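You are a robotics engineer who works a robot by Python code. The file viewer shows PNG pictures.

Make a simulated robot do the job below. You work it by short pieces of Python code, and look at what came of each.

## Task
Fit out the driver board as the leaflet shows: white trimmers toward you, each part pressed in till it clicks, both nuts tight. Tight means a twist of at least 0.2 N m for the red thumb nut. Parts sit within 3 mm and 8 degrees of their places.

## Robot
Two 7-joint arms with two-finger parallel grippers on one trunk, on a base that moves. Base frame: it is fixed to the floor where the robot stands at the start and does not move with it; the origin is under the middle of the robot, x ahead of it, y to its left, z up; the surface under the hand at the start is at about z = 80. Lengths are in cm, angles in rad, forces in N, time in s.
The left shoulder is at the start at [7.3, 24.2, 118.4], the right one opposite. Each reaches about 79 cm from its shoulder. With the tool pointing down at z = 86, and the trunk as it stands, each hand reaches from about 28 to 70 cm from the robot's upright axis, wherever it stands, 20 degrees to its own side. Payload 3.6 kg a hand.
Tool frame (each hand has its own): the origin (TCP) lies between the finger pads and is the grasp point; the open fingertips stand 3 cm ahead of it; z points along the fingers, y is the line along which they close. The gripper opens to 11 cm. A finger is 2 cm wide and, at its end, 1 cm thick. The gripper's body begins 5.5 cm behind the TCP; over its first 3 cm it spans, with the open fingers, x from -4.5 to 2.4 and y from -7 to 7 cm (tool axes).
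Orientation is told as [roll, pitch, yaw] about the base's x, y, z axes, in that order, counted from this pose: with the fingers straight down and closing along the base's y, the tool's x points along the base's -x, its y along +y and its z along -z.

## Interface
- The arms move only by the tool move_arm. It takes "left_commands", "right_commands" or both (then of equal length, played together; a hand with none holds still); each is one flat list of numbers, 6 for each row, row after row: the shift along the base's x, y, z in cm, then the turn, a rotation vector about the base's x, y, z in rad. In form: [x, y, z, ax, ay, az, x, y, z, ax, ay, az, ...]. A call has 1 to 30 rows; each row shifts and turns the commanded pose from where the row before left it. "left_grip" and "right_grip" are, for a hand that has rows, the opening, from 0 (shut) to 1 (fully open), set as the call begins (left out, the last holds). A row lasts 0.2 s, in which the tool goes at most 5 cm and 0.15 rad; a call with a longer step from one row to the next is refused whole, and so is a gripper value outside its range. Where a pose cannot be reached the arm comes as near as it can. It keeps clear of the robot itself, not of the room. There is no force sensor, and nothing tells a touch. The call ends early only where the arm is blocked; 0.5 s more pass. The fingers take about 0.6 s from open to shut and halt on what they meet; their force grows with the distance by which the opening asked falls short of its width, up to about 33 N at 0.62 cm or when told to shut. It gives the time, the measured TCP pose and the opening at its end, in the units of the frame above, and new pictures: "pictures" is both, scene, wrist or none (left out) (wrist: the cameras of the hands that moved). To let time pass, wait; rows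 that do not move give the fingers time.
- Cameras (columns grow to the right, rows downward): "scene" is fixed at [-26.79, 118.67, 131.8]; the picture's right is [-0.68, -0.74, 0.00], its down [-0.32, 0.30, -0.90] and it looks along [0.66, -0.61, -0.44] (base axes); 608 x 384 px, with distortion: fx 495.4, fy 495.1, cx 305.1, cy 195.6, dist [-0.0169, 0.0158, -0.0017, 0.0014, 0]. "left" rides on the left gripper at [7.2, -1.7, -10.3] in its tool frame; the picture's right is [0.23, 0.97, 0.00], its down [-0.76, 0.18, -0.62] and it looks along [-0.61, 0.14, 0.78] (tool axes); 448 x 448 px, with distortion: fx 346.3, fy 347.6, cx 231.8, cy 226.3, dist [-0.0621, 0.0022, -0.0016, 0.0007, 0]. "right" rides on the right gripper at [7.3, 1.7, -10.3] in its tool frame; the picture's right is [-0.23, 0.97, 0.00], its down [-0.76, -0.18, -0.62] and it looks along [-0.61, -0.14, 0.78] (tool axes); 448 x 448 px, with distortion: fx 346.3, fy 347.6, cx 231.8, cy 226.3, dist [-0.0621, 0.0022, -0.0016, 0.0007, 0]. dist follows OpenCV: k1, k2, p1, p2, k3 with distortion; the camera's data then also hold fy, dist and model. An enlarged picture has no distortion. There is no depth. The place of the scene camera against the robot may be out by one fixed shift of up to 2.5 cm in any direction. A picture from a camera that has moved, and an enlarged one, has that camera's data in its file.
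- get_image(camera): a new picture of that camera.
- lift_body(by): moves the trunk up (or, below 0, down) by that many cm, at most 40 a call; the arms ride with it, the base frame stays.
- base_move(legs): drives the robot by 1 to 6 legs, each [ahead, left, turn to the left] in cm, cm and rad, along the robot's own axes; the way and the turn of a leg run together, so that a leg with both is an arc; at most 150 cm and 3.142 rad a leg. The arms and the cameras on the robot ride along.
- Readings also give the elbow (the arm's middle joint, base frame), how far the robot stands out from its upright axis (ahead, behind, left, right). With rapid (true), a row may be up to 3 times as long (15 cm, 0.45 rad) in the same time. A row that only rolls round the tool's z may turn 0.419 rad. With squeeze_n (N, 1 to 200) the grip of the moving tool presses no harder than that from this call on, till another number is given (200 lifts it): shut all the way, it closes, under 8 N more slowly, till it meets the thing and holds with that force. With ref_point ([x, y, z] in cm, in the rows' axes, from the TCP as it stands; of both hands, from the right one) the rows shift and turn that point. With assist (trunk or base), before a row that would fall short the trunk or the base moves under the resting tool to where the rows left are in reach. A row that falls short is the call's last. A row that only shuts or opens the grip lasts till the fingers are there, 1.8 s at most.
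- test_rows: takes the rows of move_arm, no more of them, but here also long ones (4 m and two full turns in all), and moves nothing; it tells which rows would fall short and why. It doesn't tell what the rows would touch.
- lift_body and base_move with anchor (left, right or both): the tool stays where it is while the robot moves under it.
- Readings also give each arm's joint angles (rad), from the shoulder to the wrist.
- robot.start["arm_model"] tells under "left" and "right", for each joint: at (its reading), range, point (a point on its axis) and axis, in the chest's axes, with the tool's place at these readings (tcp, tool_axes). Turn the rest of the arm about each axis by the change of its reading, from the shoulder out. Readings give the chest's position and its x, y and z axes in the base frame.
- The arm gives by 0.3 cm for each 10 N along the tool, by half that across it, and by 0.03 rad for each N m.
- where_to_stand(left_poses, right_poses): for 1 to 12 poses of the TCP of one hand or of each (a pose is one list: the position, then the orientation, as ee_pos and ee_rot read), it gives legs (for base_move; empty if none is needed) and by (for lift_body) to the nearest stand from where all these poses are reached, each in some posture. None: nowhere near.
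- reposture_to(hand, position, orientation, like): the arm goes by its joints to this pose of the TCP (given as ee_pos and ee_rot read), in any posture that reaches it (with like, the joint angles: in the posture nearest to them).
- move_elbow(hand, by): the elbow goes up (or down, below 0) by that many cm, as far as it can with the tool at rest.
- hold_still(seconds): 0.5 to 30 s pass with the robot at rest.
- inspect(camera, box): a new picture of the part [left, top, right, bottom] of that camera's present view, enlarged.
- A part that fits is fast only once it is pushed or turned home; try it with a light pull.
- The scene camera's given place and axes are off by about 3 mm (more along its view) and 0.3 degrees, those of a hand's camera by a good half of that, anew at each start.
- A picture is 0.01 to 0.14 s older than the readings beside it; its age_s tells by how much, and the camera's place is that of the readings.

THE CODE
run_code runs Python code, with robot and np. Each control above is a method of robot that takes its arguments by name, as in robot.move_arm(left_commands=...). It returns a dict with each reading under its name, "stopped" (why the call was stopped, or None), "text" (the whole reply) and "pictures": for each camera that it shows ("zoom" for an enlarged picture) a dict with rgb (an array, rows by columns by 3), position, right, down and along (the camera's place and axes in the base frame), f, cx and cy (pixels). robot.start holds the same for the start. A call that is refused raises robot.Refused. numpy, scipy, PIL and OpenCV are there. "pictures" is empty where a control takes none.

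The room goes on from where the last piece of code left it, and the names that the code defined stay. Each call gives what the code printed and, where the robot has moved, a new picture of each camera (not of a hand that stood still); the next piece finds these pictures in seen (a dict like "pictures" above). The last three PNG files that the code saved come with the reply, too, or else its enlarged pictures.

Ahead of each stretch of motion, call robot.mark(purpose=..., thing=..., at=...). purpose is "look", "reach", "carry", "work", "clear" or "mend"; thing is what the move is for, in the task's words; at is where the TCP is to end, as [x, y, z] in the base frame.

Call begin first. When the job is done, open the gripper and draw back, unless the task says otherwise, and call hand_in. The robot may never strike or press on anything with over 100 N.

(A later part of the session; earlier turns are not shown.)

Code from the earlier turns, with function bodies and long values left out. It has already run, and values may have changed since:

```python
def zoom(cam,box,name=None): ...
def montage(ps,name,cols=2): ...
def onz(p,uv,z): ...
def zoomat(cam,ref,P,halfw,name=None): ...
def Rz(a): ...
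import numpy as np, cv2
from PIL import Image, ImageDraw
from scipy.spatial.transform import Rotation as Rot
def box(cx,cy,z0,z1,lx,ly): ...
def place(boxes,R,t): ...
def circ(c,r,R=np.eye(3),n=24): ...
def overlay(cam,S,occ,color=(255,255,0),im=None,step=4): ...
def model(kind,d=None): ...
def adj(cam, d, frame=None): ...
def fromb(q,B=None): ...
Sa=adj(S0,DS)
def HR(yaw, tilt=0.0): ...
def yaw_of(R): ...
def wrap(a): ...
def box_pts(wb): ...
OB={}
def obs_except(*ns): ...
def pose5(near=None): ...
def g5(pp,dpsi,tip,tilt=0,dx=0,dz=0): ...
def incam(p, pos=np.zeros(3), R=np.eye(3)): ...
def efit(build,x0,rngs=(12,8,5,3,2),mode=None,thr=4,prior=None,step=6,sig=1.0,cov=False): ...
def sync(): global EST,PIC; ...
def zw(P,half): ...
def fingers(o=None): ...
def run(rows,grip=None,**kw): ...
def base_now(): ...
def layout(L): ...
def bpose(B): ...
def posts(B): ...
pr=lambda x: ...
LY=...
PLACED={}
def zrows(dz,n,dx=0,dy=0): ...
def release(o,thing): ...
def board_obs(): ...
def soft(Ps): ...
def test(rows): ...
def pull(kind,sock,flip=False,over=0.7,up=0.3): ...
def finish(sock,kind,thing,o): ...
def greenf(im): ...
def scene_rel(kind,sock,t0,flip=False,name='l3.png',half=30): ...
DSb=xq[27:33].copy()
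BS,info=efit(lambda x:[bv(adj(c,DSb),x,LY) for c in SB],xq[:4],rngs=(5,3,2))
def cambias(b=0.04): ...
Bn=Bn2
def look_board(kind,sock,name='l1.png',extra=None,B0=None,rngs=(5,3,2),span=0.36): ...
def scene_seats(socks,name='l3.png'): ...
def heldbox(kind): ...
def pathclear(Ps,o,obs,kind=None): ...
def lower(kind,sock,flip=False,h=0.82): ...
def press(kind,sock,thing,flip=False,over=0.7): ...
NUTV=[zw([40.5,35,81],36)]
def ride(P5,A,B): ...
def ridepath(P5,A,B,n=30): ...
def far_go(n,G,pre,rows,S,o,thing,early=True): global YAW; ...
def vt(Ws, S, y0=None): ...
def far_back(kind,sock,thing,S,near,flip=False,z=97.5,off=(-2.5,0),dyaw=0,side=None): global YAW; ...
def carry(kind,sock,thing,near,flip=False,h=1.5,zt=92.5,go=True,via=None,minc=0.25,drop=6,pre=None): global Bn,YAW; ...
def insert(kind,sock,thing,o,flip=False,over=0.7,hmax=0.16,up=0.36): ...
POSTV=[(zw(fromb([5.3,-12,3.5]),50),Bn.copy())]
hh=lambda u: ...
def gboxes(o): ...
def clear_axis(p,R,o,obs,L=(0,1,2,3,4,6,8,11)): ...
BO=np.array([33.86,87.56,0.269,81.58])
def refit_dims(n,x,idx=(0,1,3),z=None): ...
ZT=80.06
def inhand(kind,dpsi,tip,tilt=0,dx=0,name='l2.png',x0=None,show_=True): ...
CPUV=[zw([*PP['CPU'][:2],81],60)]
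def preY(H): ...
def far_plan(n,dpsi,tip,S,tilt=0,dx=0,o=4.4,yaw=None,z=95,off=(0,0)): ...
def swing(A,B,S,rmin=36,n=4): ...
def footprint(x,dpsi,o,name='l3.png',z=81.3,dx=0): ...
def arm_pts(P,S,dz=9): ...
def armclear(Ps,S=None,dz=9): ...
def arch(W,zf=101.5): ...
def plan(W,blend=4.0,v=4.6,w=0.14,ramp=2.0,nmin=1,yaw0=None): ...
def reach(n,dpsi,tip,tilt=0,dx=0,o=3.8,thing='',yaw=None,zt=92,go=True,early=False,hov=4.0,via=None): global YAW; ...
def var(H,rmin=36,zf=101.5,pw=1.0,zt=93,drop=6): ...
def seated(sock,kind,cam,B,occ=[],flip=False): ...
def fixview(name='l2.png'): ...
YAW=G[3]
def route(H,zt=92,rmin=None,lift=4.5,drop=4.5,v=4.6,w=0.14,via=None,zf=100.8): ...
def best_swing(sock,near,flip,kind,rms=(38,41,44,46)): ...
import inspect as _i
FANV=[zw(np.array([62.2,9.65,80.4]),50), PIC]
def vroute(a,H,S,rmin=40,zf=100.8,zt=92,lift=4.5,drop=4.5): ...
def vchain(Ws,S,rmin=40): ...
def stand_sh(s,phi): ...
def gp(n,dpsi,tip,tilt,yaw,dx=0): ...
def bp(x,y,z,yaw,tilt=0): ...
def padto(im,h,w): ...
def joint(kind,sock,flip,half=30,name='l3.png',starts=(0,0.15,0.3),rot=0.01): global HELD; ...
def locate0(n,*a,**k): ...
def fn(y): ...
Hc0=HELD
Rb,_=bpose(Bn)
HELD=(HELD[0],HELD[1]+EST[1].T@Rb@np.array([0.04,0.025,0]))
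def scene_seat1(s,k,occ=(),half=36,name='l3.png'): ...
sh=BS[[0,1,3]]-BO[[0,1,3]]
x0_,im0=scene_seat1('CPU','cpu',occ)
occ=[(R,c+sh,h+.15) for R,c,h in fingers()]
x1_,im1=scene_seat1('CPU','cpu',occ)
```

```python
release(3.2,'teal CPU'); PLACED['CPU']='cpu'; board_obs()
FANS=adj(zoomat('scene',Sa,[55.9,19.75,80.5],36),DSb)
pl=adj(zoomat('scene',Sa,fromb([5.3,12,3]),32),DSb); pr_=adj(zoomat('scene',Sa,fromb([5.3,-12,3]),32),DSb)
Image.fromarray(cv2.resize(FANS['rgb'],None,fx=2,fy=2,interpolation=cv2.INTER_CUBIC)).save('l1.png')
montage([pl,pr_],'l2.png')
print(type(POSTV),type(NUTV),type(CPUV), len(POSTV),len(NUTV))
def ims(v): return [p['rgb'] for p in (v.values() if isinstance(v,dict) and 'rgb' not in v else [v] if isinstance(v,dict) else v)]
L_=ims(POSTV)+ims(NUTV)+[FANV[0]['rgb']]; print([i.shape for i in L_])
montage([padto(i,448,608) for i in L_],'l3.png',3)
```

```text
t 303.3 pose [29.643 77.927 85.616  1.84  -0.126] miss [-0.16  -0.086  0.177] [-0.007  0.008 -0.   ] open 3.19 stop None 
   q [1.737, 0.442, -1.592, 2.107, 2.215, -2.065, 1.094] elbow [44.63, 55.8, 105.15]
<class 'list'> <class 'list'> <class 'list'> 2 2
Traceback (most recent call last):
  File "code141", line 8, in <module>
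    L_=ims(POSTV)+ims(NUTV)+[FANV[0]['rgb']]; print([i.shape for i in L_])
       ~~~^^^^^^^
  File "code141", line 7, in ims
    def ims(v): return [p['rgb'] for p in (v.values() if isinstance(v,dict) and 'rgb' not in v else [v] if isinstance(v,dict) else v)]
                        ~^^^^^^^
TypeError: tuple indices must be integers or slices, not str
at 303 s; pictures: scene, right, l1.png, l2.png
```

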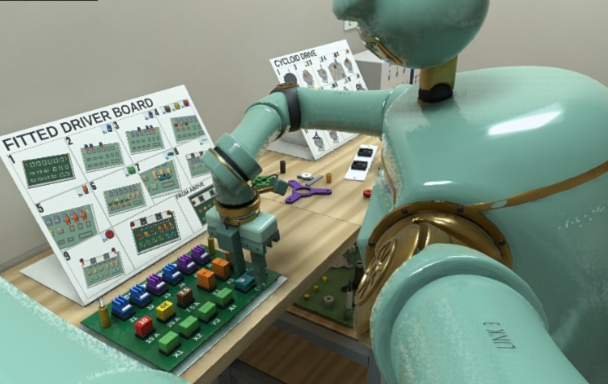

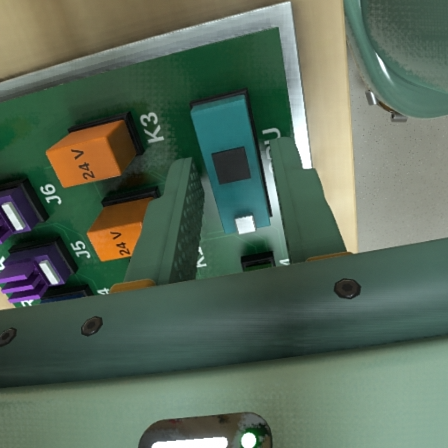

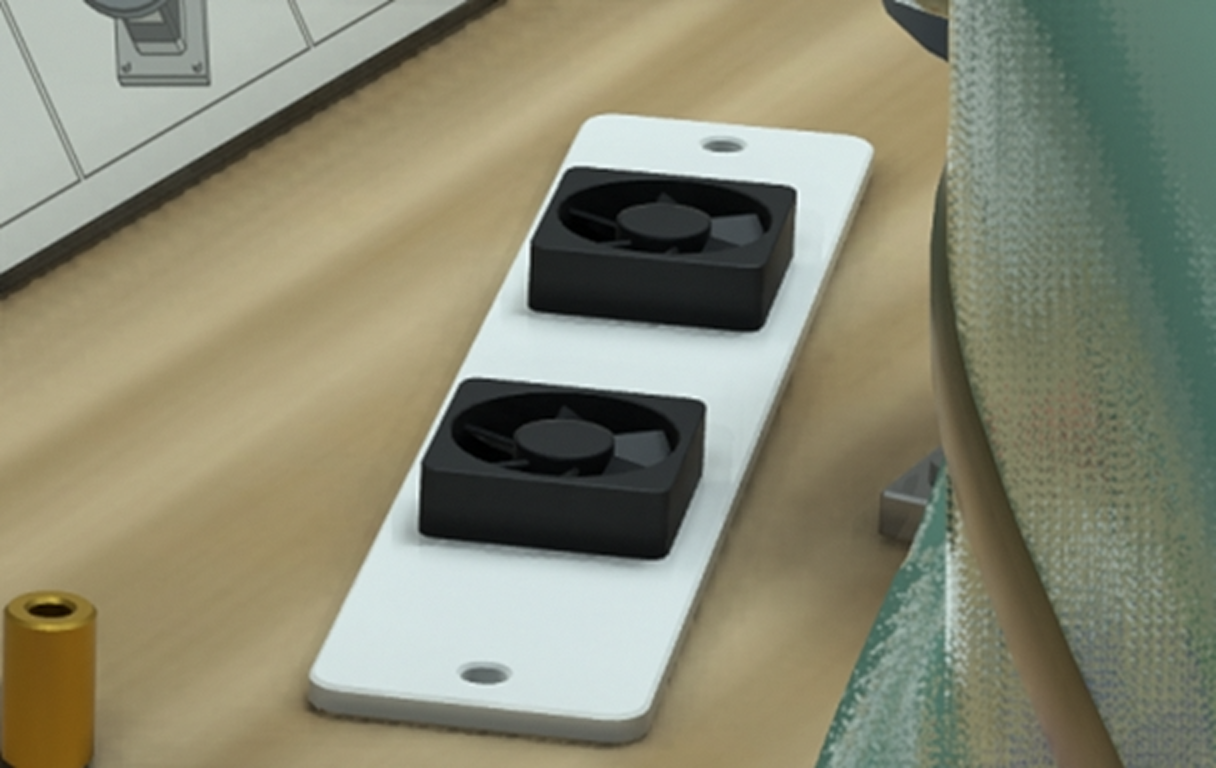

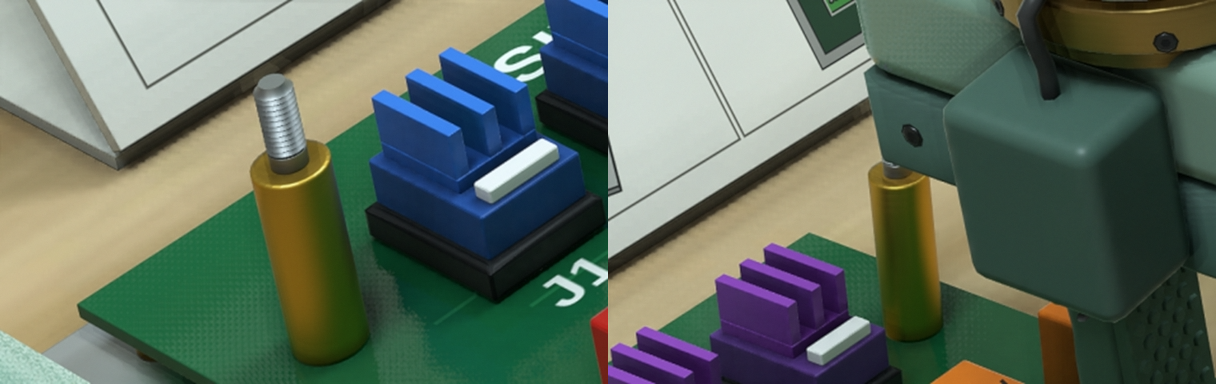

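```python
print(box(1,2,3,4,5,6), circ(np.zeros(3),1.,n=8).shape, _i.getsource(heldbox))
def rect_segs(cx,cy,z,lx,ly,rc):
    a,b=lx/2,ly/2
    return [[[cx-a+rc,cy+s*b,z],[cx+a-rc,cy+s*b,z]] for s in (-1,1)]+[[[cx+s*a,cy-b+rc,z],[cx+s*a,cy+b-rc,z]] for s in (-1,1)]
def ring(c,r,n=12):
    t=np.linspace(0,2*np.pi,n+1); P=np.stack([c[0]+r*np.cos(t),c[1]+r*np.sin(t),np.full(n+1,c[2])],1); return np.stack([P[:-1],P[1:]],1)
# d: L W T F H fanoff holeoff holer ; part x runs along the plate
def fan_boxes(d): return [box(0,0,0,d[2],d[0],d[1])]+[box(s*d[5],0,d[2],d[4],d[3],d[3]) for s in (-1,1)]
def fan_segs(d,holes=True):
    S=rect_segs(0,0,d[2],d[0],d[1],0.7)+rect_segs(0,0,0,d[0],d[1],0.7)
    for s in (-1,1): S+=rect_segs(s*d[5],0,d[2],d[3],d[3],0.4)+rect_segs(s*d[5],0,d[4],d[3],d[3],0.4)
    S=np.array(S,float)
    if holes: S=np.vstack([S]+[ring([s*d[6],0,d[2]],d[7],8) for s in (-1,1)])
    return S
def fan_at(R,t,d): return fan_segs(d)@R.T+t, place(fan_boxes(d),R,t)
dF=np.array([26.6,5.2,0.38,4.0,1.45,5.0,12.0,0.39])
hl=onz(FANS,np.array([486,673])/2,80.45); hr=onz(FANS,np.array([723,145])/2,80.45); print(hl,hr,np.linalg.norm(hl-hr))
x0=np.array([*((hl+hr)/2)[:2],np.arctan2(*(hl-hr)[[1,0]])]); print(x0)
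cs=[onz(FANS,np.array(u)/2,80.45) for u in ((303,686),(652,722),(588,112),(880,137))]; print([Rz(-x0[2])@(c-[*x0[:2],0]) for c in cs])
def fn(y):
    d=y[3:].copy(); return [(FANS,)+fan_at(Rz(y[2]),np.array([y[0],y[1],ZT]),d)]
sg=np.array([.5,.3,.1,.3,.2,.4,.05,.05])
y,info=efit(fn,[*x0,*dF],rngs=(10,7,5,3,2),prior=lambda y:(y[3:]-dF)/sg,sig=1.0,step=4); print(y,info)
Image.fromarray(cv2.resize(overlay(*fn(y)[0]),None,fx=2,fy=2,interpolation=cv2.INTER_CUBIC)).save('l1.png')
```

```text
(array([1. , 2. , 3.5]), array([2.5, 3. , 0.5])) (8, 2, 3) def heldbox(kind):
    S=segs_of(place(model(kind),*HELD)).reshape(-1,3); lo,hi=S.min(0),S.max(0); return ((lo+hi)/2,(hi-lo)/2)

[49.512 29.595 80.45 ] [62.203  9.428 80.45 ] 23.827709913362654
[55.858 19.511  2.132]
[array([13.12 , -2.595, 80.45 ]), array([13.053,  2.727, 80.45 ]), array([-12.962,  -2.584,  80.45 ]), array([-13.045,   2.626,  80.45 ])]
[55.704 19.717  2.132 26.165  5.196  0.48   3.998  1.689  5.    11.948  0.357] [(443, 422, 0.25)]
at 303 s; pictures: l1.png
```

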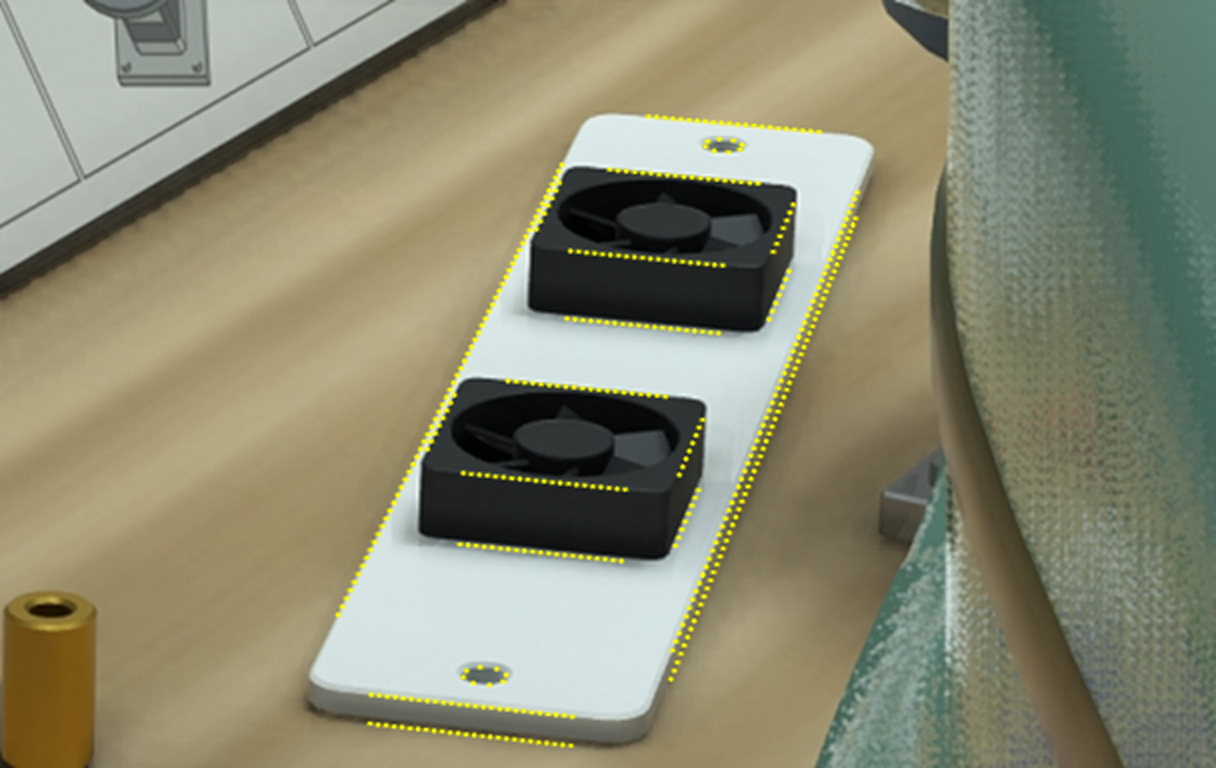

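```python
dF=np.array([26.2,5.2,0.40,4.0,1.6,5.0,12.0,0.37]); xF=np.array([55.87,19.65,2.132])
_model=model
def model(kind,d=None):
    if kind=='fan': return fan_boxes(dF if d is None else d)
    return _model(kind,d)
OB['fan']=box_pts(place(fan_boxes(dF),Rz(xF[2]),np.array([*xF[:2],ZT])))
def fan_grip(x,tilt=0,tip=0.55,z=None):
    c=x[:2]+5*np.array([np.cos(x[2]),np.sin(x[2])]); G=g5([c[0],c[1],x[2]],np.pi/2,tip,tilt,0); G[2]+=(ZT if z is None else z)-80; G[3]=3.7+wrap(G[3]-3.7); return G
for tl in (0,0.05,0.1):
    G=fan_grip(xF,tl); print(tl,G,clear_axis(G[:3],HR(*G[3:]),5.4,obs_except('fan')),armclear([G]))
G=fan_grip(xF,0.0); H=G+[0,0,4,0,0]
for rm in (36,40,44):
    RMIN=rm; Ps,rows=route(H); Ps,rows=soft(Ps); print(rm,len(rows),test(np.vstack([rows,[0,0,-4.3,0,0,0]])),pathclear(Ps[2:],5.4,OB),pathclear(np.vstack([pose5(YAW),Ps[:3]]),5.4,OB))
FPl=bp(5.3,5,3.6+0.55+3,3.41); print(FPl,clear_axis(FPl[:3],HR(*FPl[3:]),5.4,OB),vchain([G,FPl],base_now()))
```

```text
0 [53.209 23.883 83.61   3.703  0.   ] [('disc', (0.56, 5, 0)), ('pins', (2.46, 7, 0)), ('fixbase', (4.2, 2, 0))] (1.1, 0)
0.05 [53.336 23.963 83.606  3.703  0.05 ] [('disc', (0.77, 5, 0)), ('pins', (2.98, 7, 0)), ('fixbase', (4.2, 2, 0))] (1.3, 0)
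0.1 [53.463 24.042 83.595  3.703  0.1  ] [('disc', (1.09, 5, 0)), ('pins', (3.45, 4, 0)), ('fixbase', (4.2, 2, 0))] (1.6, 0)
arm links (3.4, 18)
36 20 every row is in reach (2.52, 'posts', 0, 1.0) (0.56, 'placed', 0, 0.0)
arm links (3.4, 19)
40 21 every row is in reach (2.34, 'posts', 0, 1.3) (0.56, 'placed', 0, 0.0)
arm links (3.4, 19)
44 21 every row is in reach (2.36, 'posts', 0, 1.3) (0.56, 'placed', 0, 0.0)
[37.641 93.789 88.73   3.41   0.   ] [('placed', (1.43, 0, 0)), ('posts', (2.69, 0, 0)), ('leaf1', (8.09, 6, 0))] ('every row is in reach', [8, 15])
at 303 s; pictures: scene
```

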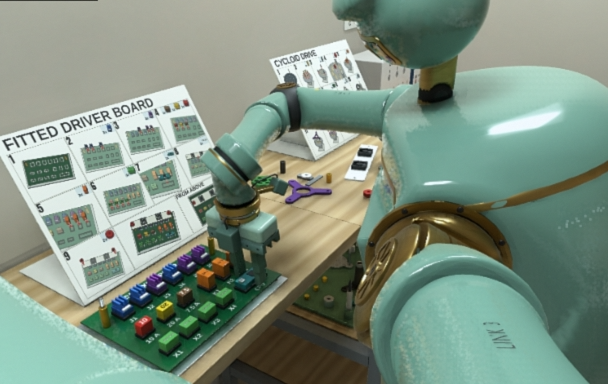

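```python
def fan_grip(x,tilt=0,tip=0.58,dx=0.0,z=None):
    c=x[:2]+5*np.array([np.cos(x[2]),np.sin(x[2])]); G=g5([c[0],c[1],x[2]],np.pi/2,tip,tilt,dx); G[2]+=(ZT if z is None else z)-80; G[3]=3.7+wrap(G[3]-3.7); return G
for dx in (-0.6,0,0.6):
    G=fan_grip(xF,0.1,0.6,dx); print(dx,G,clear_axis(G[:3],HR(*G[3:]),5.4,obs_except('fan')),armclear([G]))
G=fan_grip(xF,0.1,0.6,0.6); assert G[0]>53.6
H=G+[0,0,4,0,0]; RMIN=36; Ps,rows=route(H); Ps,rows=soft(Ps); t=test(np.vstack([rows,[0,0,-4.3,0,0,0]])); c=pathclear(Ps[2:],5.3,OB); print(t,c)
assert t.startswith('every') and c[0]>1
robot.mark(purpose='reach',thing='white fan plate',at=list(G[:3]))
r=run(rows,grip=5.3); YAW=H[3]
print(r["right joints allow a turn about the tool's z of"] if isinstance(r,dict) else '')
```

```text
-0.6 [52.955 23.723 83.645  3.703  0.1  ] [('disc', (1.0, 5, 0)), ('pins', (2.86, 4, 0)), ('fixbase', (3.65, 2, 0))] (1.5, 0)
0 [53.463 24.042 83.645  3.703  0.1  ] [('disc', (1.13, 5, 0)), ('pins', (3.46, 4, 0)), ('fixbase', (4.2, 2, 0))] (1.6, 0)
0.6 [53.971 24.362 83.645  3.703  0.1  ] [('disc', (1.47, 5, 0)), ('pins', (4.04, 5, 0)), ('fixbase', (4.76, 2, 0))] (1.8, 0)
arm links (3.2, 18)
every row is in reach (2.58, 'posts', 0, 1.0)
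t 307.8 pose [54.036 24.332 87.699 -2.581  0.108] miss [ 0.066 -0.03   0.054] [-0.     0.01  -0.001] open 5.27 stop None 
   q [1.679, 1.801, -1.496, 1.499, 2.225, -1.962, -2.793] elbow [27.36, 20.9, 108.48]
[5.934, -0.175]
at 308 s; pictures: scene, right
```

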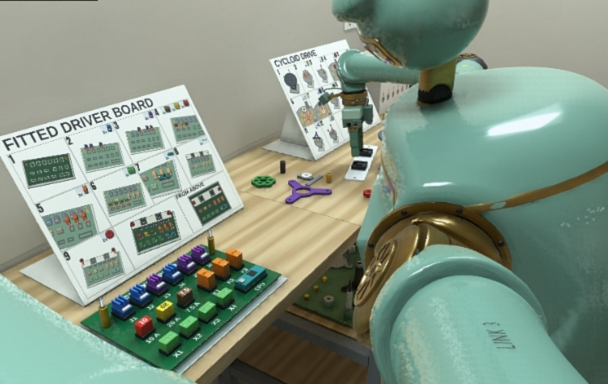

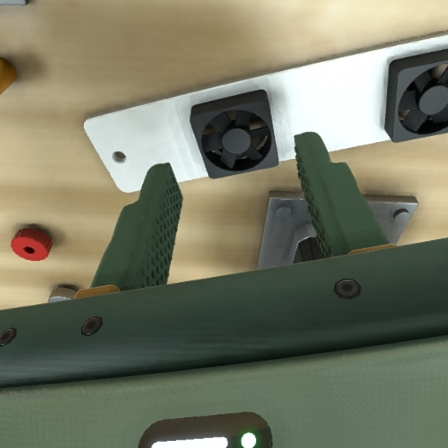

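```python
sync()
def fcams(): return [incam(zoom('right',b),*EST) for b in ([60,70,210,220],[160,60,310,210],[278,10,448,180])]
cs=fcams(); fo=[(R,c,h+.08) for R,c,h in fingers()]
def fn(y):
    d=dF.copy(); d[[0,1,2,3,4,7]]=y[4:]; S,wb=fan_at(Rz(y[2]),np.array([y[0],y[1],y[3]]),d); return [(c,S,wb+fo) for c in cs]
d0=dF[[0,1,2,3,4,7]]
y,info,sd=efit(fn,[*xF,ZT,*d0],rngs=(10,7,5,3,2),prior=lambda y:np.concatenate([[(y[3]-ZT)/.1],(y[4:]-d0)/[.1,.1,.03,.05,.05,.05]]),sig=1.5,step=5,cov=True); print(y,sd,info)
montage([overlay(*v) for v in fn(y)],'l1.png',3)
n1=zw(np.array([40.6,34.9,80.7]),38); h1=zw(np.array([49.5,29.8,80.4]),38); NV1=n1
montage([n1,h1],'l2.png')
PLs=adj(zoomat('scene',Sa,fromb([5.3,12,3]),32),DSb); PRs=adj(zoomat('scene',Sa,fromb([5.3,-12,3]),32),DSb)
scene_seats(['X1','X2','CPU'])
```

```text
[55.863 19.584  2.131 79.998 26.144  5.191  0.354  3.93   1.625  0.355] [0.005 0.005 0.    0.012 0.026 0.005 0.006 0.005 0.009 0.015] [(214, 210, 0.07), (366, 359, 0.06), (330, 330, 0.1)]
X1 [0.    0.    0.043] [-0.001  0.001 -0.002] [(123, 109, 0.82)]
X2 [0.    0.    0.011] [-0.001  0.     0.001] [(117, 96, 0.68)]
CPU [0.    0.    0.042] [-0. -0.  0.] [(251, 247, 0.23)]
at 308 s; pictures: l1.png, l2.png, l3.png
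```

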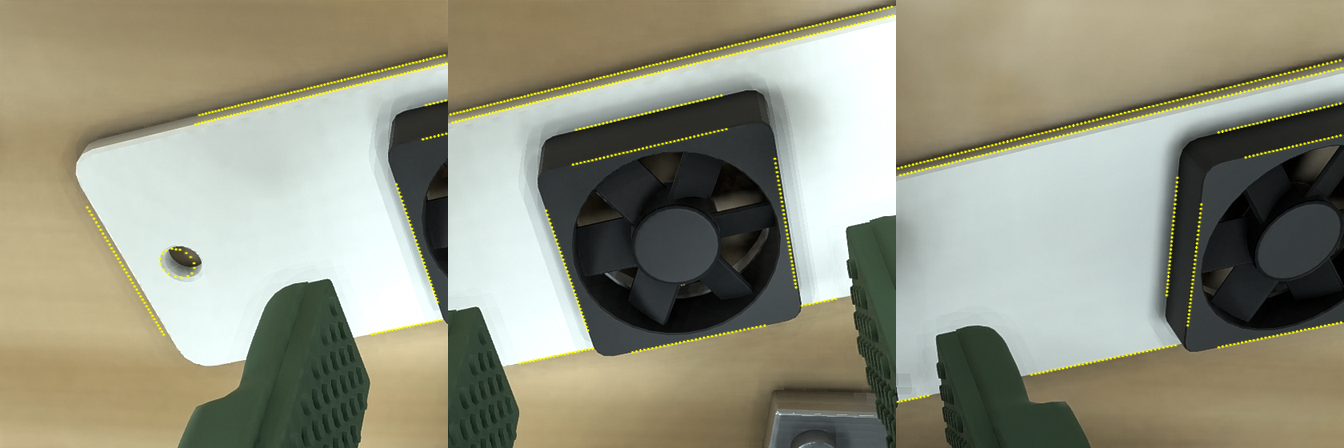

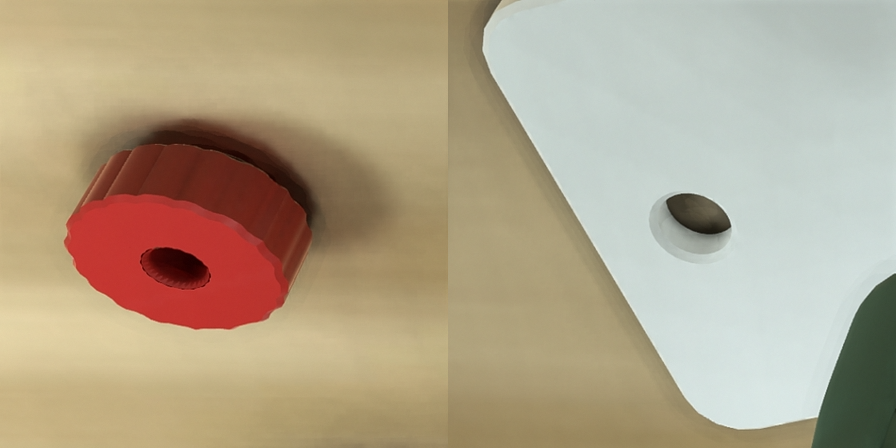

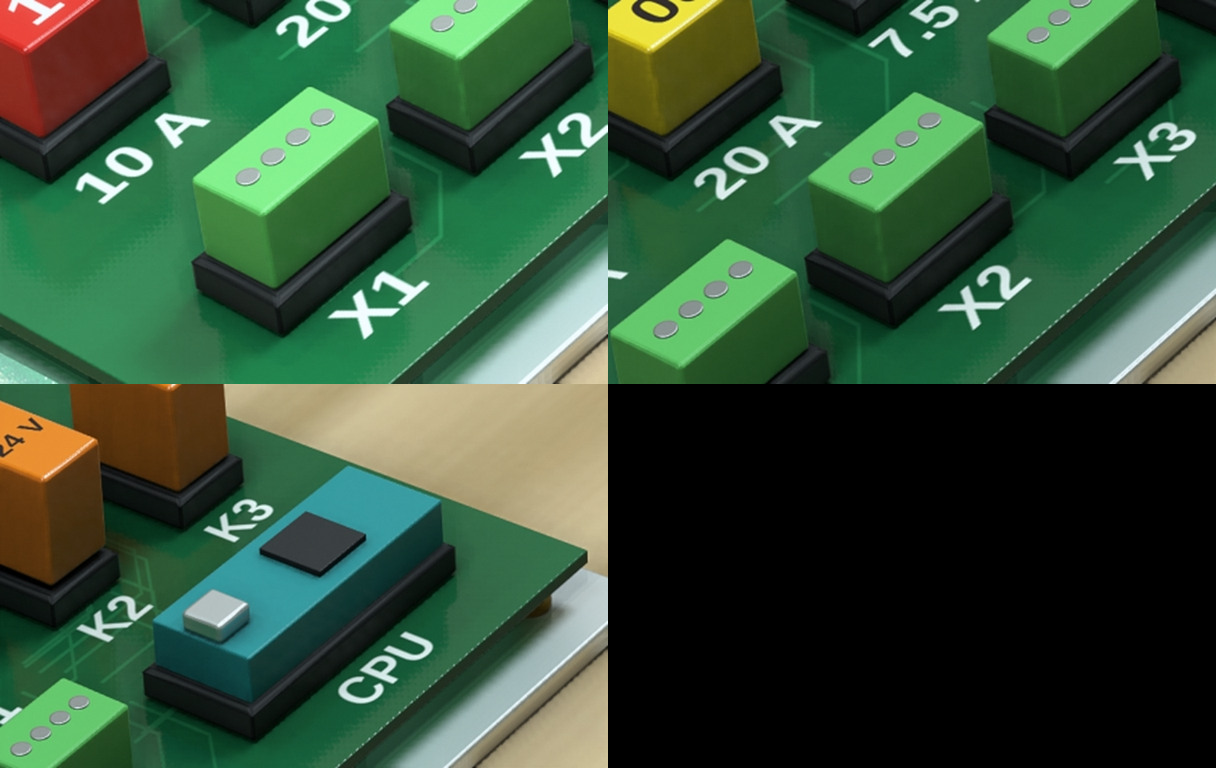

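```python
def split(S,n):
    S=np.array(S,float); t=np.linspace(0,1,n+1); P=S[:,0,None]+(S[:,1]-S[:,0])[:,None]*t[None,:,None]; return np.stack([P[:,:-1],P[:,1:]],2).reshape(-1,2,3)
def fan_segs(d,holes=True,bottom=True):
    S=[]
    for z in ((d[2],0) if bottom else (d[2],)):
        r=rect_segs(0,0,z,d[0],d[1],0.7); S+=list(split(r[:2],6))+r[2:]
    for s in (-1,1): S+=rect_segs(s*d[5],0,d[2],d[3],d[3],0.45)+rect_segs(s*d[5],0,d[4],d[3],d[3],0.45)
    S=np.array(S,float)
    if holes: S=np.vstack([S]+[ring([s*d[6],0,d[2]],d[7],8) for s in (-1,1)])
    return S
cs2=cs+[h1]
def fn(y):
    d=y[7:]; S=fan_segs(d,bottom=False); wb=fan_boxes(d); out=[]
    R,t=Rz(y[2]),np.array([y[0],y[1],y[3]])
    for c in cs2: out.append((c,S@R.T+t,place(wb,R,t)+fo))
    R,t=Rz(y[6]),np.array([y[4],y[5],ZT]); out.append((FANS,S@R.T+t,place(wb,R,t)))
    return out
d0=np.array([26.0,5.17,0.4,3.96,1.6,4.96,11.9,0.4])
y,info,sd=efit(fn,[55.86,19.6,2.131,80.0,55.86,19.52,2.132,*d0],rngs=(9,6,4,3,2),prior=lambda y:np.concatenate([[(y[3]-ZT)/.15],(y[7:]-d0)/[.2,.1,.02,.05,.05,.1,.1,.05]]),sig=1.5,step=4,cov=True); print(y[:7],y[7:],sd,info)
V=fn(y); montage([overlay(*v) for v in V[:4]],'l1.png',2); Image.fromarray(cv2.resize(overlay(*V[4]),None,fx=2,fy=2)).save('l2.png')
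# posts
def cyl_segs(C,c,r,z0,z1,rings=()):
    v=C[:2]-c[:2]; D_=np.linalg.norm(v); v/=D_; n=np.array([-v[1],v[0]]); k=r/D_; S=[]
    for s in (-1,1):
        p=c[:2]+r*(k*v+s*np.sqrt(1-k*k)*n); S.append([[*p,z0],[*p,z1]])
    S=np.array(S)
    for z,rr,a0,a1 in rings:
        t=np.arctan2(v[1],v[0])+np.linspace(a0,a1,5); P=np.stack([c[0]+rr*np.cos(t),c[1]+rr*np.sin(t),np.full(5,z)],1); S=np.vstack([S,np.stack([P[:-1],P[1:]],1)])
    return S
def post_segs(C,c,z,q):
    rb,hb,rs,hs,rt=q
    return np.vstack([cyl_segs(C,c,rb,z+.2,z+hb-.15,[(z,rb,-1.2,1.2),(z+hb-0.03,rb-0.02,0.9,2.3),(z+hb-0.03,rb-0.02,-2.3,-0.9)]),cyl_segs(C,c,rs,z+hb+.1,z+hs-.2,[(z+hs,rt,np.pi-1.2,np.pi+1.2)])])
q0=np.array([0.6,3.6,0.29,5.15,0.22]); ims_=[]
for cam,s in ((PLs,1),(PRs,-1)):
    def fp(y):
        c=fromb([y[0],y[1],0],BS); return [(cam,post_segs(cam['position'],c,BS[3],y[2:]),[])]
    y_,info=efit(fp,[5.3,12*s,*q0],rngs=(8,5,3,2),prior=lambda y:(y[2:]-q0)/[.05,.2,.04,.2,.03],step=4); print(s,y_,info); ims_.append(overlay(*fp(y_)[0]))
Image.fromarray(cv2.resize(np.hstack(ims_),None,fx=1.5,fy=1.5)).save('l3.png')
```

```text
[55.842 19.557  2.131 79.905 55.796 19.63   2.132] [26.014  5.211  0.39   3.944  1.661  5.019 11.968  0.414] [0.008 0.009 0.    0.023 0.031 0.037 0.001 0.031 0.007 0.019 0.006 0.019 0.007 0.015 0.004] [(186, 184, 0.08), (290, 281, 0.09), (281, 281, 0.15), (119, 102, 0.06), (347, 341, 0.21)]
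1 [ 5.255 11.949  0.594  3.674  0.293  5.193  0.219] [(123, 121, 0.19)]
-1 [  5.223 -11.799   0.589   3.686   0.29    5.21    0.218] [(104, 103, 0.14)]
at 308 s; pictures: l1.png, l2.png, l3.png
```

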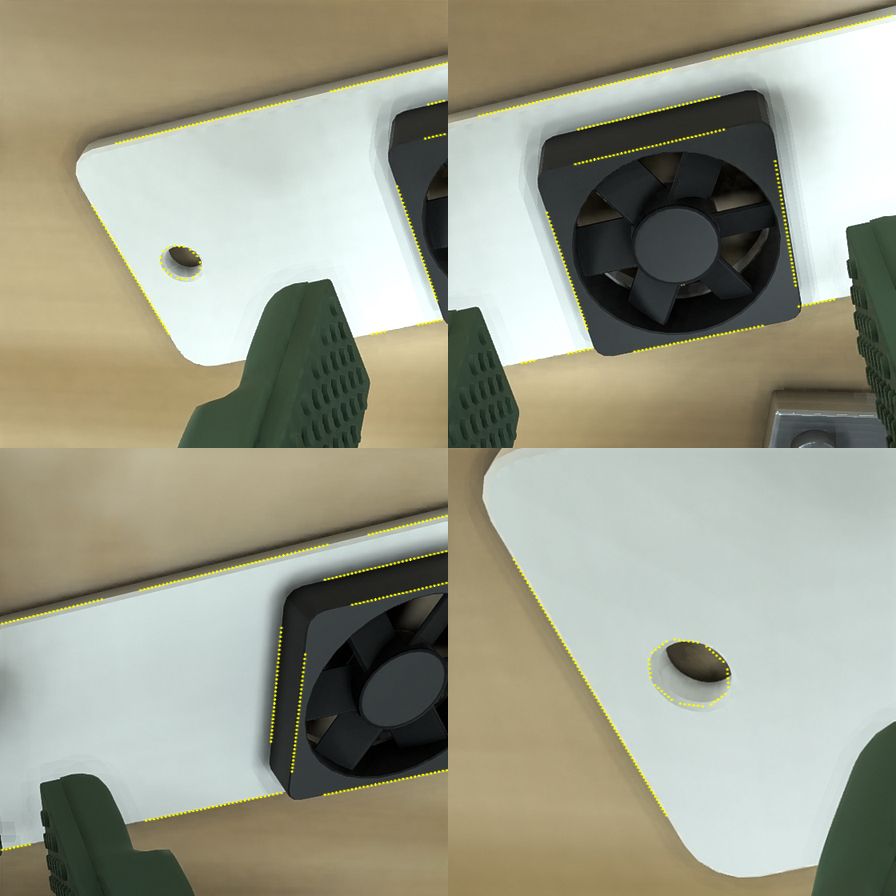

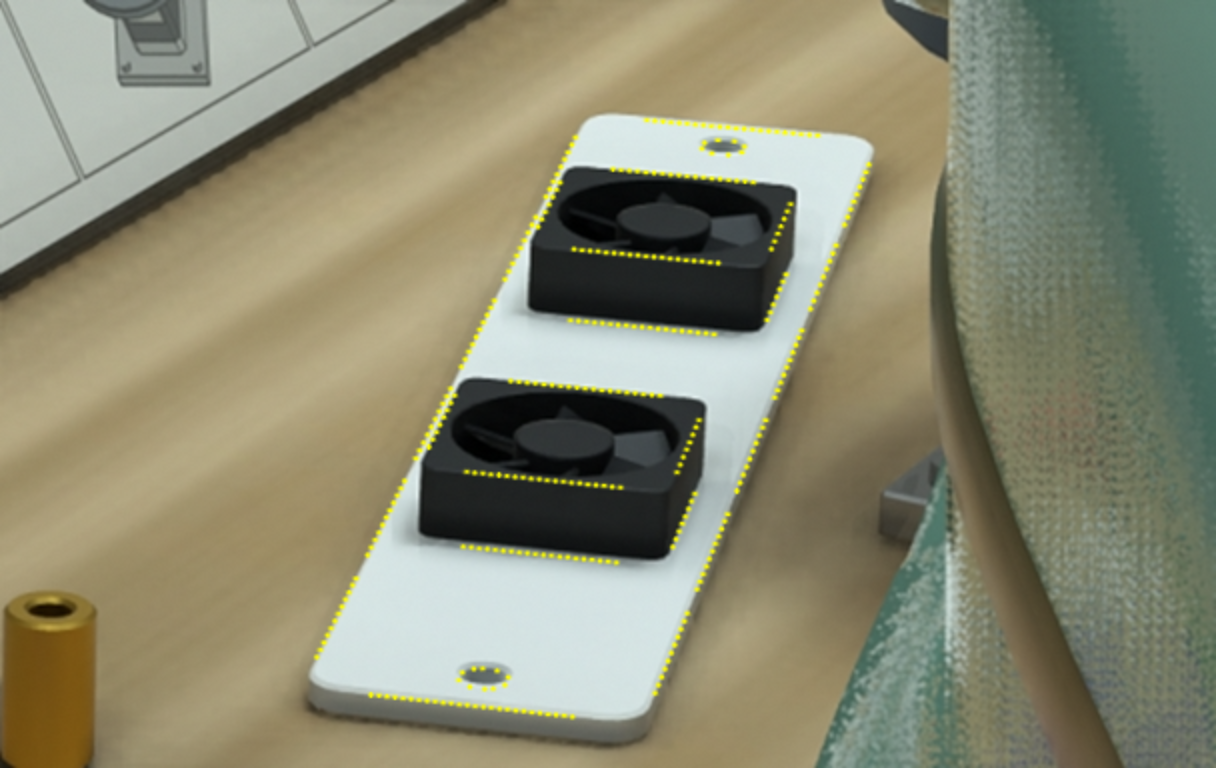

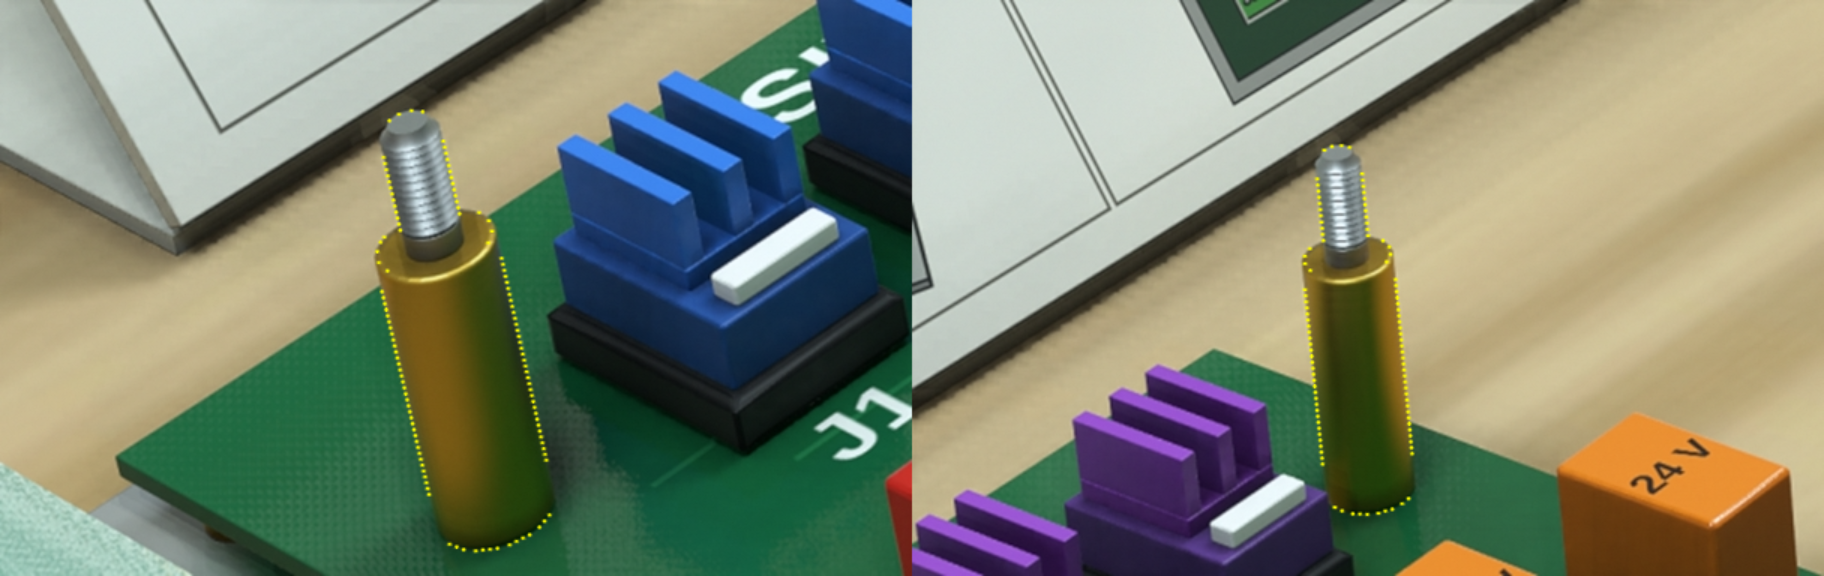

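```python
dF=np.array([25.86,5.18,0.39,3.93,1.64,4.985,11.9,0.41]); POST=(5.3,11.9)
SF=fan_segs(dF,bottom=False)
def fn(y):
    R,t=Rz(y[2]),np.array([y[0],y[1],y[3]]); return [(c,SF@R.T+t,place(fan_boxes(dF),R,t)+fo) for c in cs2]
y,info=efit(fn,[55.85,19.6,2.131,80.03],rngs=(6,4,3,2),sig=1.5,step=4); print(y,info)
xF=y[:3].copy(); zF=y[3]
G=fan_grip(xF,0.1,0.58,0.6,z=(zF+ZT)/2); G[3]=YAW+wrap(G[3]-YAW); print(G,pose5(YAW))
Ps,rows=plan([G+[0,0,2,0,0],G],v=1.6,blend=1.5,ramp=1.5,yaw0=YAW)
OB['fan']=box_pts(place(fan_boxes(dF),Rz(xF[2]),np.array([*xF[:2],ZT])))
c=pathclear(Ps,5.3,obs_except('fan')); t=test(rows); print(len(rows),c,t,pathclear(Ps,5.3,{'fan':OB['fan']})); assert t.startswith('every') and c[0]>0.5
run(rows); YAW=G[3]
run(np.zeros(6),grip=0); OB.pop('fan')
def fan_inhand(H0,name='l2.png',sg=(.15,.1,.12,.006,.02,.008),rngs=(8,5,3,2)):
    cs=[incam(zoom('right',b)) for b in ([0,70,190,260],[140,70,320,250],[268,10,448,210])]
    fo=[(EST[1].T@R,EST[1].T@(c-EST[0]),h+.1) for R,c,h in fingers()]; c0=H0[1]+H0[0]@[5,0,1]
    def pose(x): Q=Rot.from_rotvec(x[3:]).as_matrix(); return Q@H0[0],c0+Q@(H0[1]-c0)+x[:3]
    def fn(x):
        R,t=pose(x); return [(c,SF@R.T+t,place(fan_boxes(dF),R,t)+fo) for c in cs]
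    x,info,sd=efit(fn,np.zeros(6),rngs=rngs,prior=lambda x:x/np.array(sg),sig=1.5,step=4,cov=True); print('plate in hand',x,sd,info)
    montage([overlay(*v) for v in fn(x)],name,3); return pose(x)
HELD=fan_inhand((EST[1].T@Rz(xF[2]),EST[1].T@(np.array([*xF[:2],zF])-EST[0])))
print(HELD, EST[0]+EST[1]@HELD[1], Rot.from_matrix(EST[1]@HELD[0]).as_rotvec())
```

```text
[55.884 19.6    2.131 80.017] [(186, 184, 0.12), (289, 289, 0.34), (281, 281, 0.22), (119, 102, 0.12)]
[53.99  24.313 83.604  3.702  0.1  ] [54.036 24.332 87.699  3.702  0.108]
5 (1.42, 'disc', 5, 4.0) every row is in reach (0.67, 'fan', 2, 4.0)
t 309.0 pose [53.982 24.262 83.521 -2.58   0.098] miss [-0.007 -0.051 -0.082] [-0.    -0.002  0.002] open 5.27 stop None 
   q [1.651, 1.792, -1.607, 1.497, 2.138, -1.752, -2.89] elbow [27.54, 20.94, 108.06]
t 309.6 pose [53.989 24.279 83.534 -2.581  0.097] miss [0.007 0.017 0.013] [ 0.    -0.001 -0.001] open 3.95 stop None 
   q [1.651, 1.792, -1.607, 1.496, 2.138, -1.752, -2.89] elbow [27.71, 20.85, 108.32]
plate in hand [ 0.028  0.015  0.008 -0.001  0.003 -0.001] [0.004 0.01  0.007 0.002 0.002 0.001] [(113, 112, 0.06), (208, 181, 0.08), (210, 210, 0.09)]
(array([[-0.001, -0.995, -0.1  ],
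       [-1.   ,  0.001,  0.001],
       [-0.001,  0.1  , -0.995]]), array([-0.501,  4.981,  3.597])) [55.923 19.605 80.012] [-0.003 -0.003  2.132]
at 310 s; pictures: scene, right, l2.png
```

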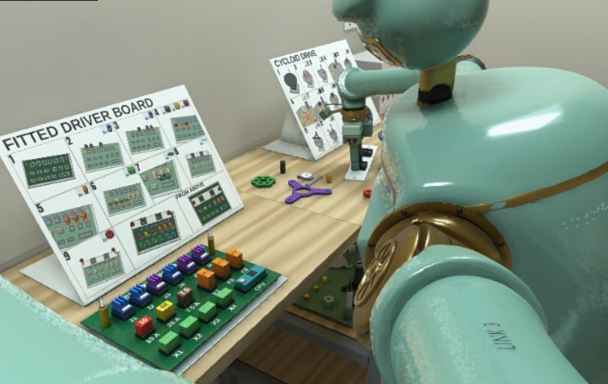

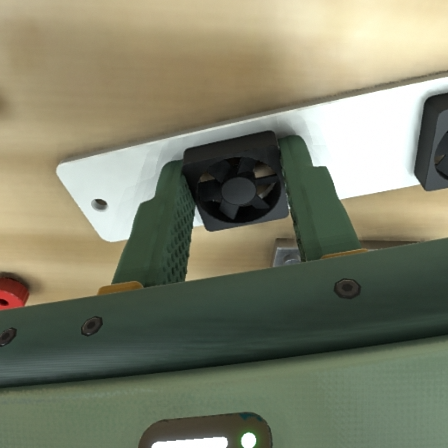

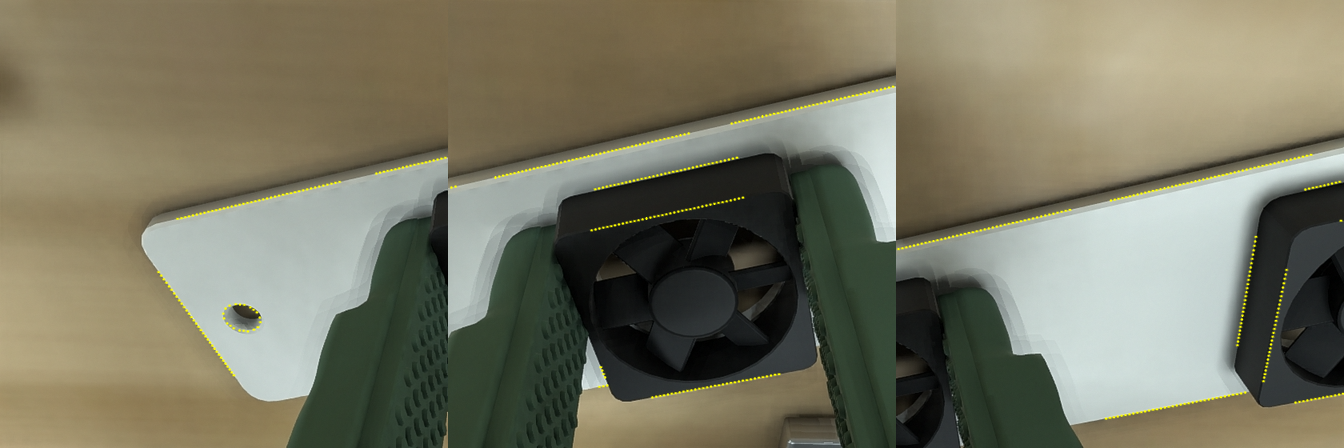

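```python
def pathclear2(Ps,o,obs,held,rad=24):
    best={}; bx=[(np.eye(3),c,h) for c,h in gboxes(o)]+held
    Ps=np.array(Ps); Ps=np.array([Ps[i]+(Ps[i+1]-Ps[i])*t for i in range(len(Ps)-1) for t in (0,.33,.67)]+[Ps[-1]])
    for i,P in enumerate(Ps):
        R=HR(P[3],P[4])
        for n,Q in obs.items():
            Q=Q[np.linalg.norm(Q[:,:2]-P[:2],axis=1)<rad]
            if not len(Q): continue
            Q=(Q-P[:3])@R
            for j,(Rj,c,h) in enumerate(bx):
                e=np.abs((Q-c)@Rj)-h; d=(np.linalg.norm(np.maximum(e,0),axis=1)+np.minimum(e.max(1),0)).min()
                if n not in best or d<best[n][0]: best[n]=(round(float(d),2),j,round(i/3,1))
    return sorted(best.items(),key=lambda a:a[1][0])[:6]
def fan_target(h,B,off=(0,0),dyaw=0):
    Rb,tb=bpose(B); Rp=Rb@Rz(np.pi/2+dyaw); tp=tb+Rb@[POST[0]+off[0],off[1],h]; Rt=Rp@HELD[0].T; return tp-Rt@HELD[1],Rt
def to5(p,Rt,near):
    y=yaw_of(Rt); y=near+wrap(y-near); z=Rz(-y)@Rt[:,2]; return np.array([*p,y,np.arctan2(z[0],-z[2])])
H=to5(*fan_target(6.1,BO),3.41); Z=to5(*fan_target(3.62,BO),3.41); print(H)
a=pose5(YAW); nrm=np.array([0.846,0.533]); A=a.copy(); A[2]+=7.0; A[:2]+=0.8*nrm
Bq=H.copy(); Bq[2]+=3.5
mid=swing(A,Bq,base_now(),38,n=5)
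for m,z in zip(mid,(94.5,95.5,95.5,95.5,95.2)): m[2]=z
Ps,rows=plan([A]+mid+[Bq,H],blend=[4]+[8]*5+[3],v=4.0,ramp=3.0,yaw0=YAW); Ps,rows=soft(Ps)
print(len(rows),test(np.vstack([rows,[0,0,-3,0,0,0]])),armclear(Ps)); print(pathclear2(np.vstack([a,Ps]),3.95,OB,place(fan_boxes(dF),*HELD))); print(Ps)
```

```text
[38.476 94.002 91.204  3.41   0.1  ]
25 every row is in reach (1.9, 0)
[('posts', (0.79, 9, 25.0)), ('disc', (1.34, 5, 0.0)), ('fixbase', (2.33, 9, 0.0)), ('placed', (3.37, 9, 25.0)), ('brass0', (3.42, 9, 1.7)), ('pins', (3.93, 7, 0.0))]
[[54.095 24.346 84.63   3.702  0.097]
 [54.304 24.481 86.794  3.702  0.097]
 [54.357 25.547 89.821  3.698  0.098]
 [53.76  28.586 91.846  3.686  0.098]
 [52.966 32.08  93.003  3.672  0.098]
 [52.363 35.671 93.958  3.657  0.098]
 [52.007 39.354 94.649  3.642  0.098]
 [51.906 43.094 95.059  3.626  0.098]
 [51.77  46.849 95.306  3.611  0.098]
 [51.452 50.598 95.453  3.595  0.099]
 [50.955 54.33  95.5    3.58   0.099]
 [50.181 58.014 95.5    3.565  0.099]
 [49.041 61.601 95.5    3.549  0.099]
 [47.544 65.054 95.5    3.534  0.099]
 [45.908 68.446 95.489  3.518  0.099]
 [44.467 71.924 95.448  3.503  0.099]
 [43.233 75.48  95.377  3.488  0.1  ]
 [42.173 79.092 95.279  3.472  0.1  ]
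 [41.187 82.724 95.161  3.457  0.1  ]
 [40.266 86.373 95.025  3.442  0.1  ]
 [39.402 90.035 94.872  3.426  0.1  ]
 [38.691 93.081 94.205  3.414  0.1  ]
 [38.479 93.985 92.307  3.41   0.1  ]
 [38.477 93.997 91.535  3.41   0.1  ]
 [38.476 94.002 91.204  3.41   0.1  ]]
at 310 s; pictures: scene
```

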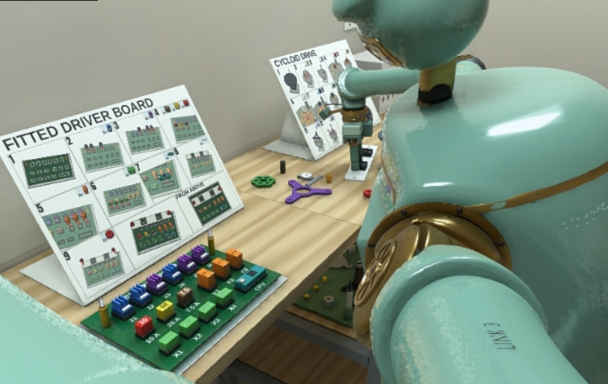

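```python
robot.mark(purpose='carry',thing='white fan plate',at=list(Z[:3]))
run(rows); YAW=H[3]
HF0=HELD; HELD=fan_inhand(HELD)
print(HELD[1]-HF0[1])
PL2=adj(zoomat('scene',Sa,fromb([5.3,11.9,5]),32),DSb); PR2=adj(zoomat('scene',Sa,fromb([5.3,-11.9,5]),32),DSb)
montage([PL2,PR2],'l3.png')
```

```text
t 314.9 pose [38.48  94.051 91.419 -2.867  0.096] miss [0.005 0.049 0.214] [ 0.006 -0.003  0.006] open 3.95 stop None 
   q [1.791, 0.099, -1.426, 1.225, 2.3, -2.101, -1.002] elbow [40.59, 65.77, 107.24]
plate in hand [-0.019  0.039  0.004  0.007  0.019  0.011] [0.005 0.015 0.009 0.003 0.003 0.001] [(112, 109, 0.33), (210, 130, 0.63), (209, 182, 0.55)]
[-0.057  0.033  0.04 ]
at 315 s; pictures: scene, right, l2.png, l3.png
```

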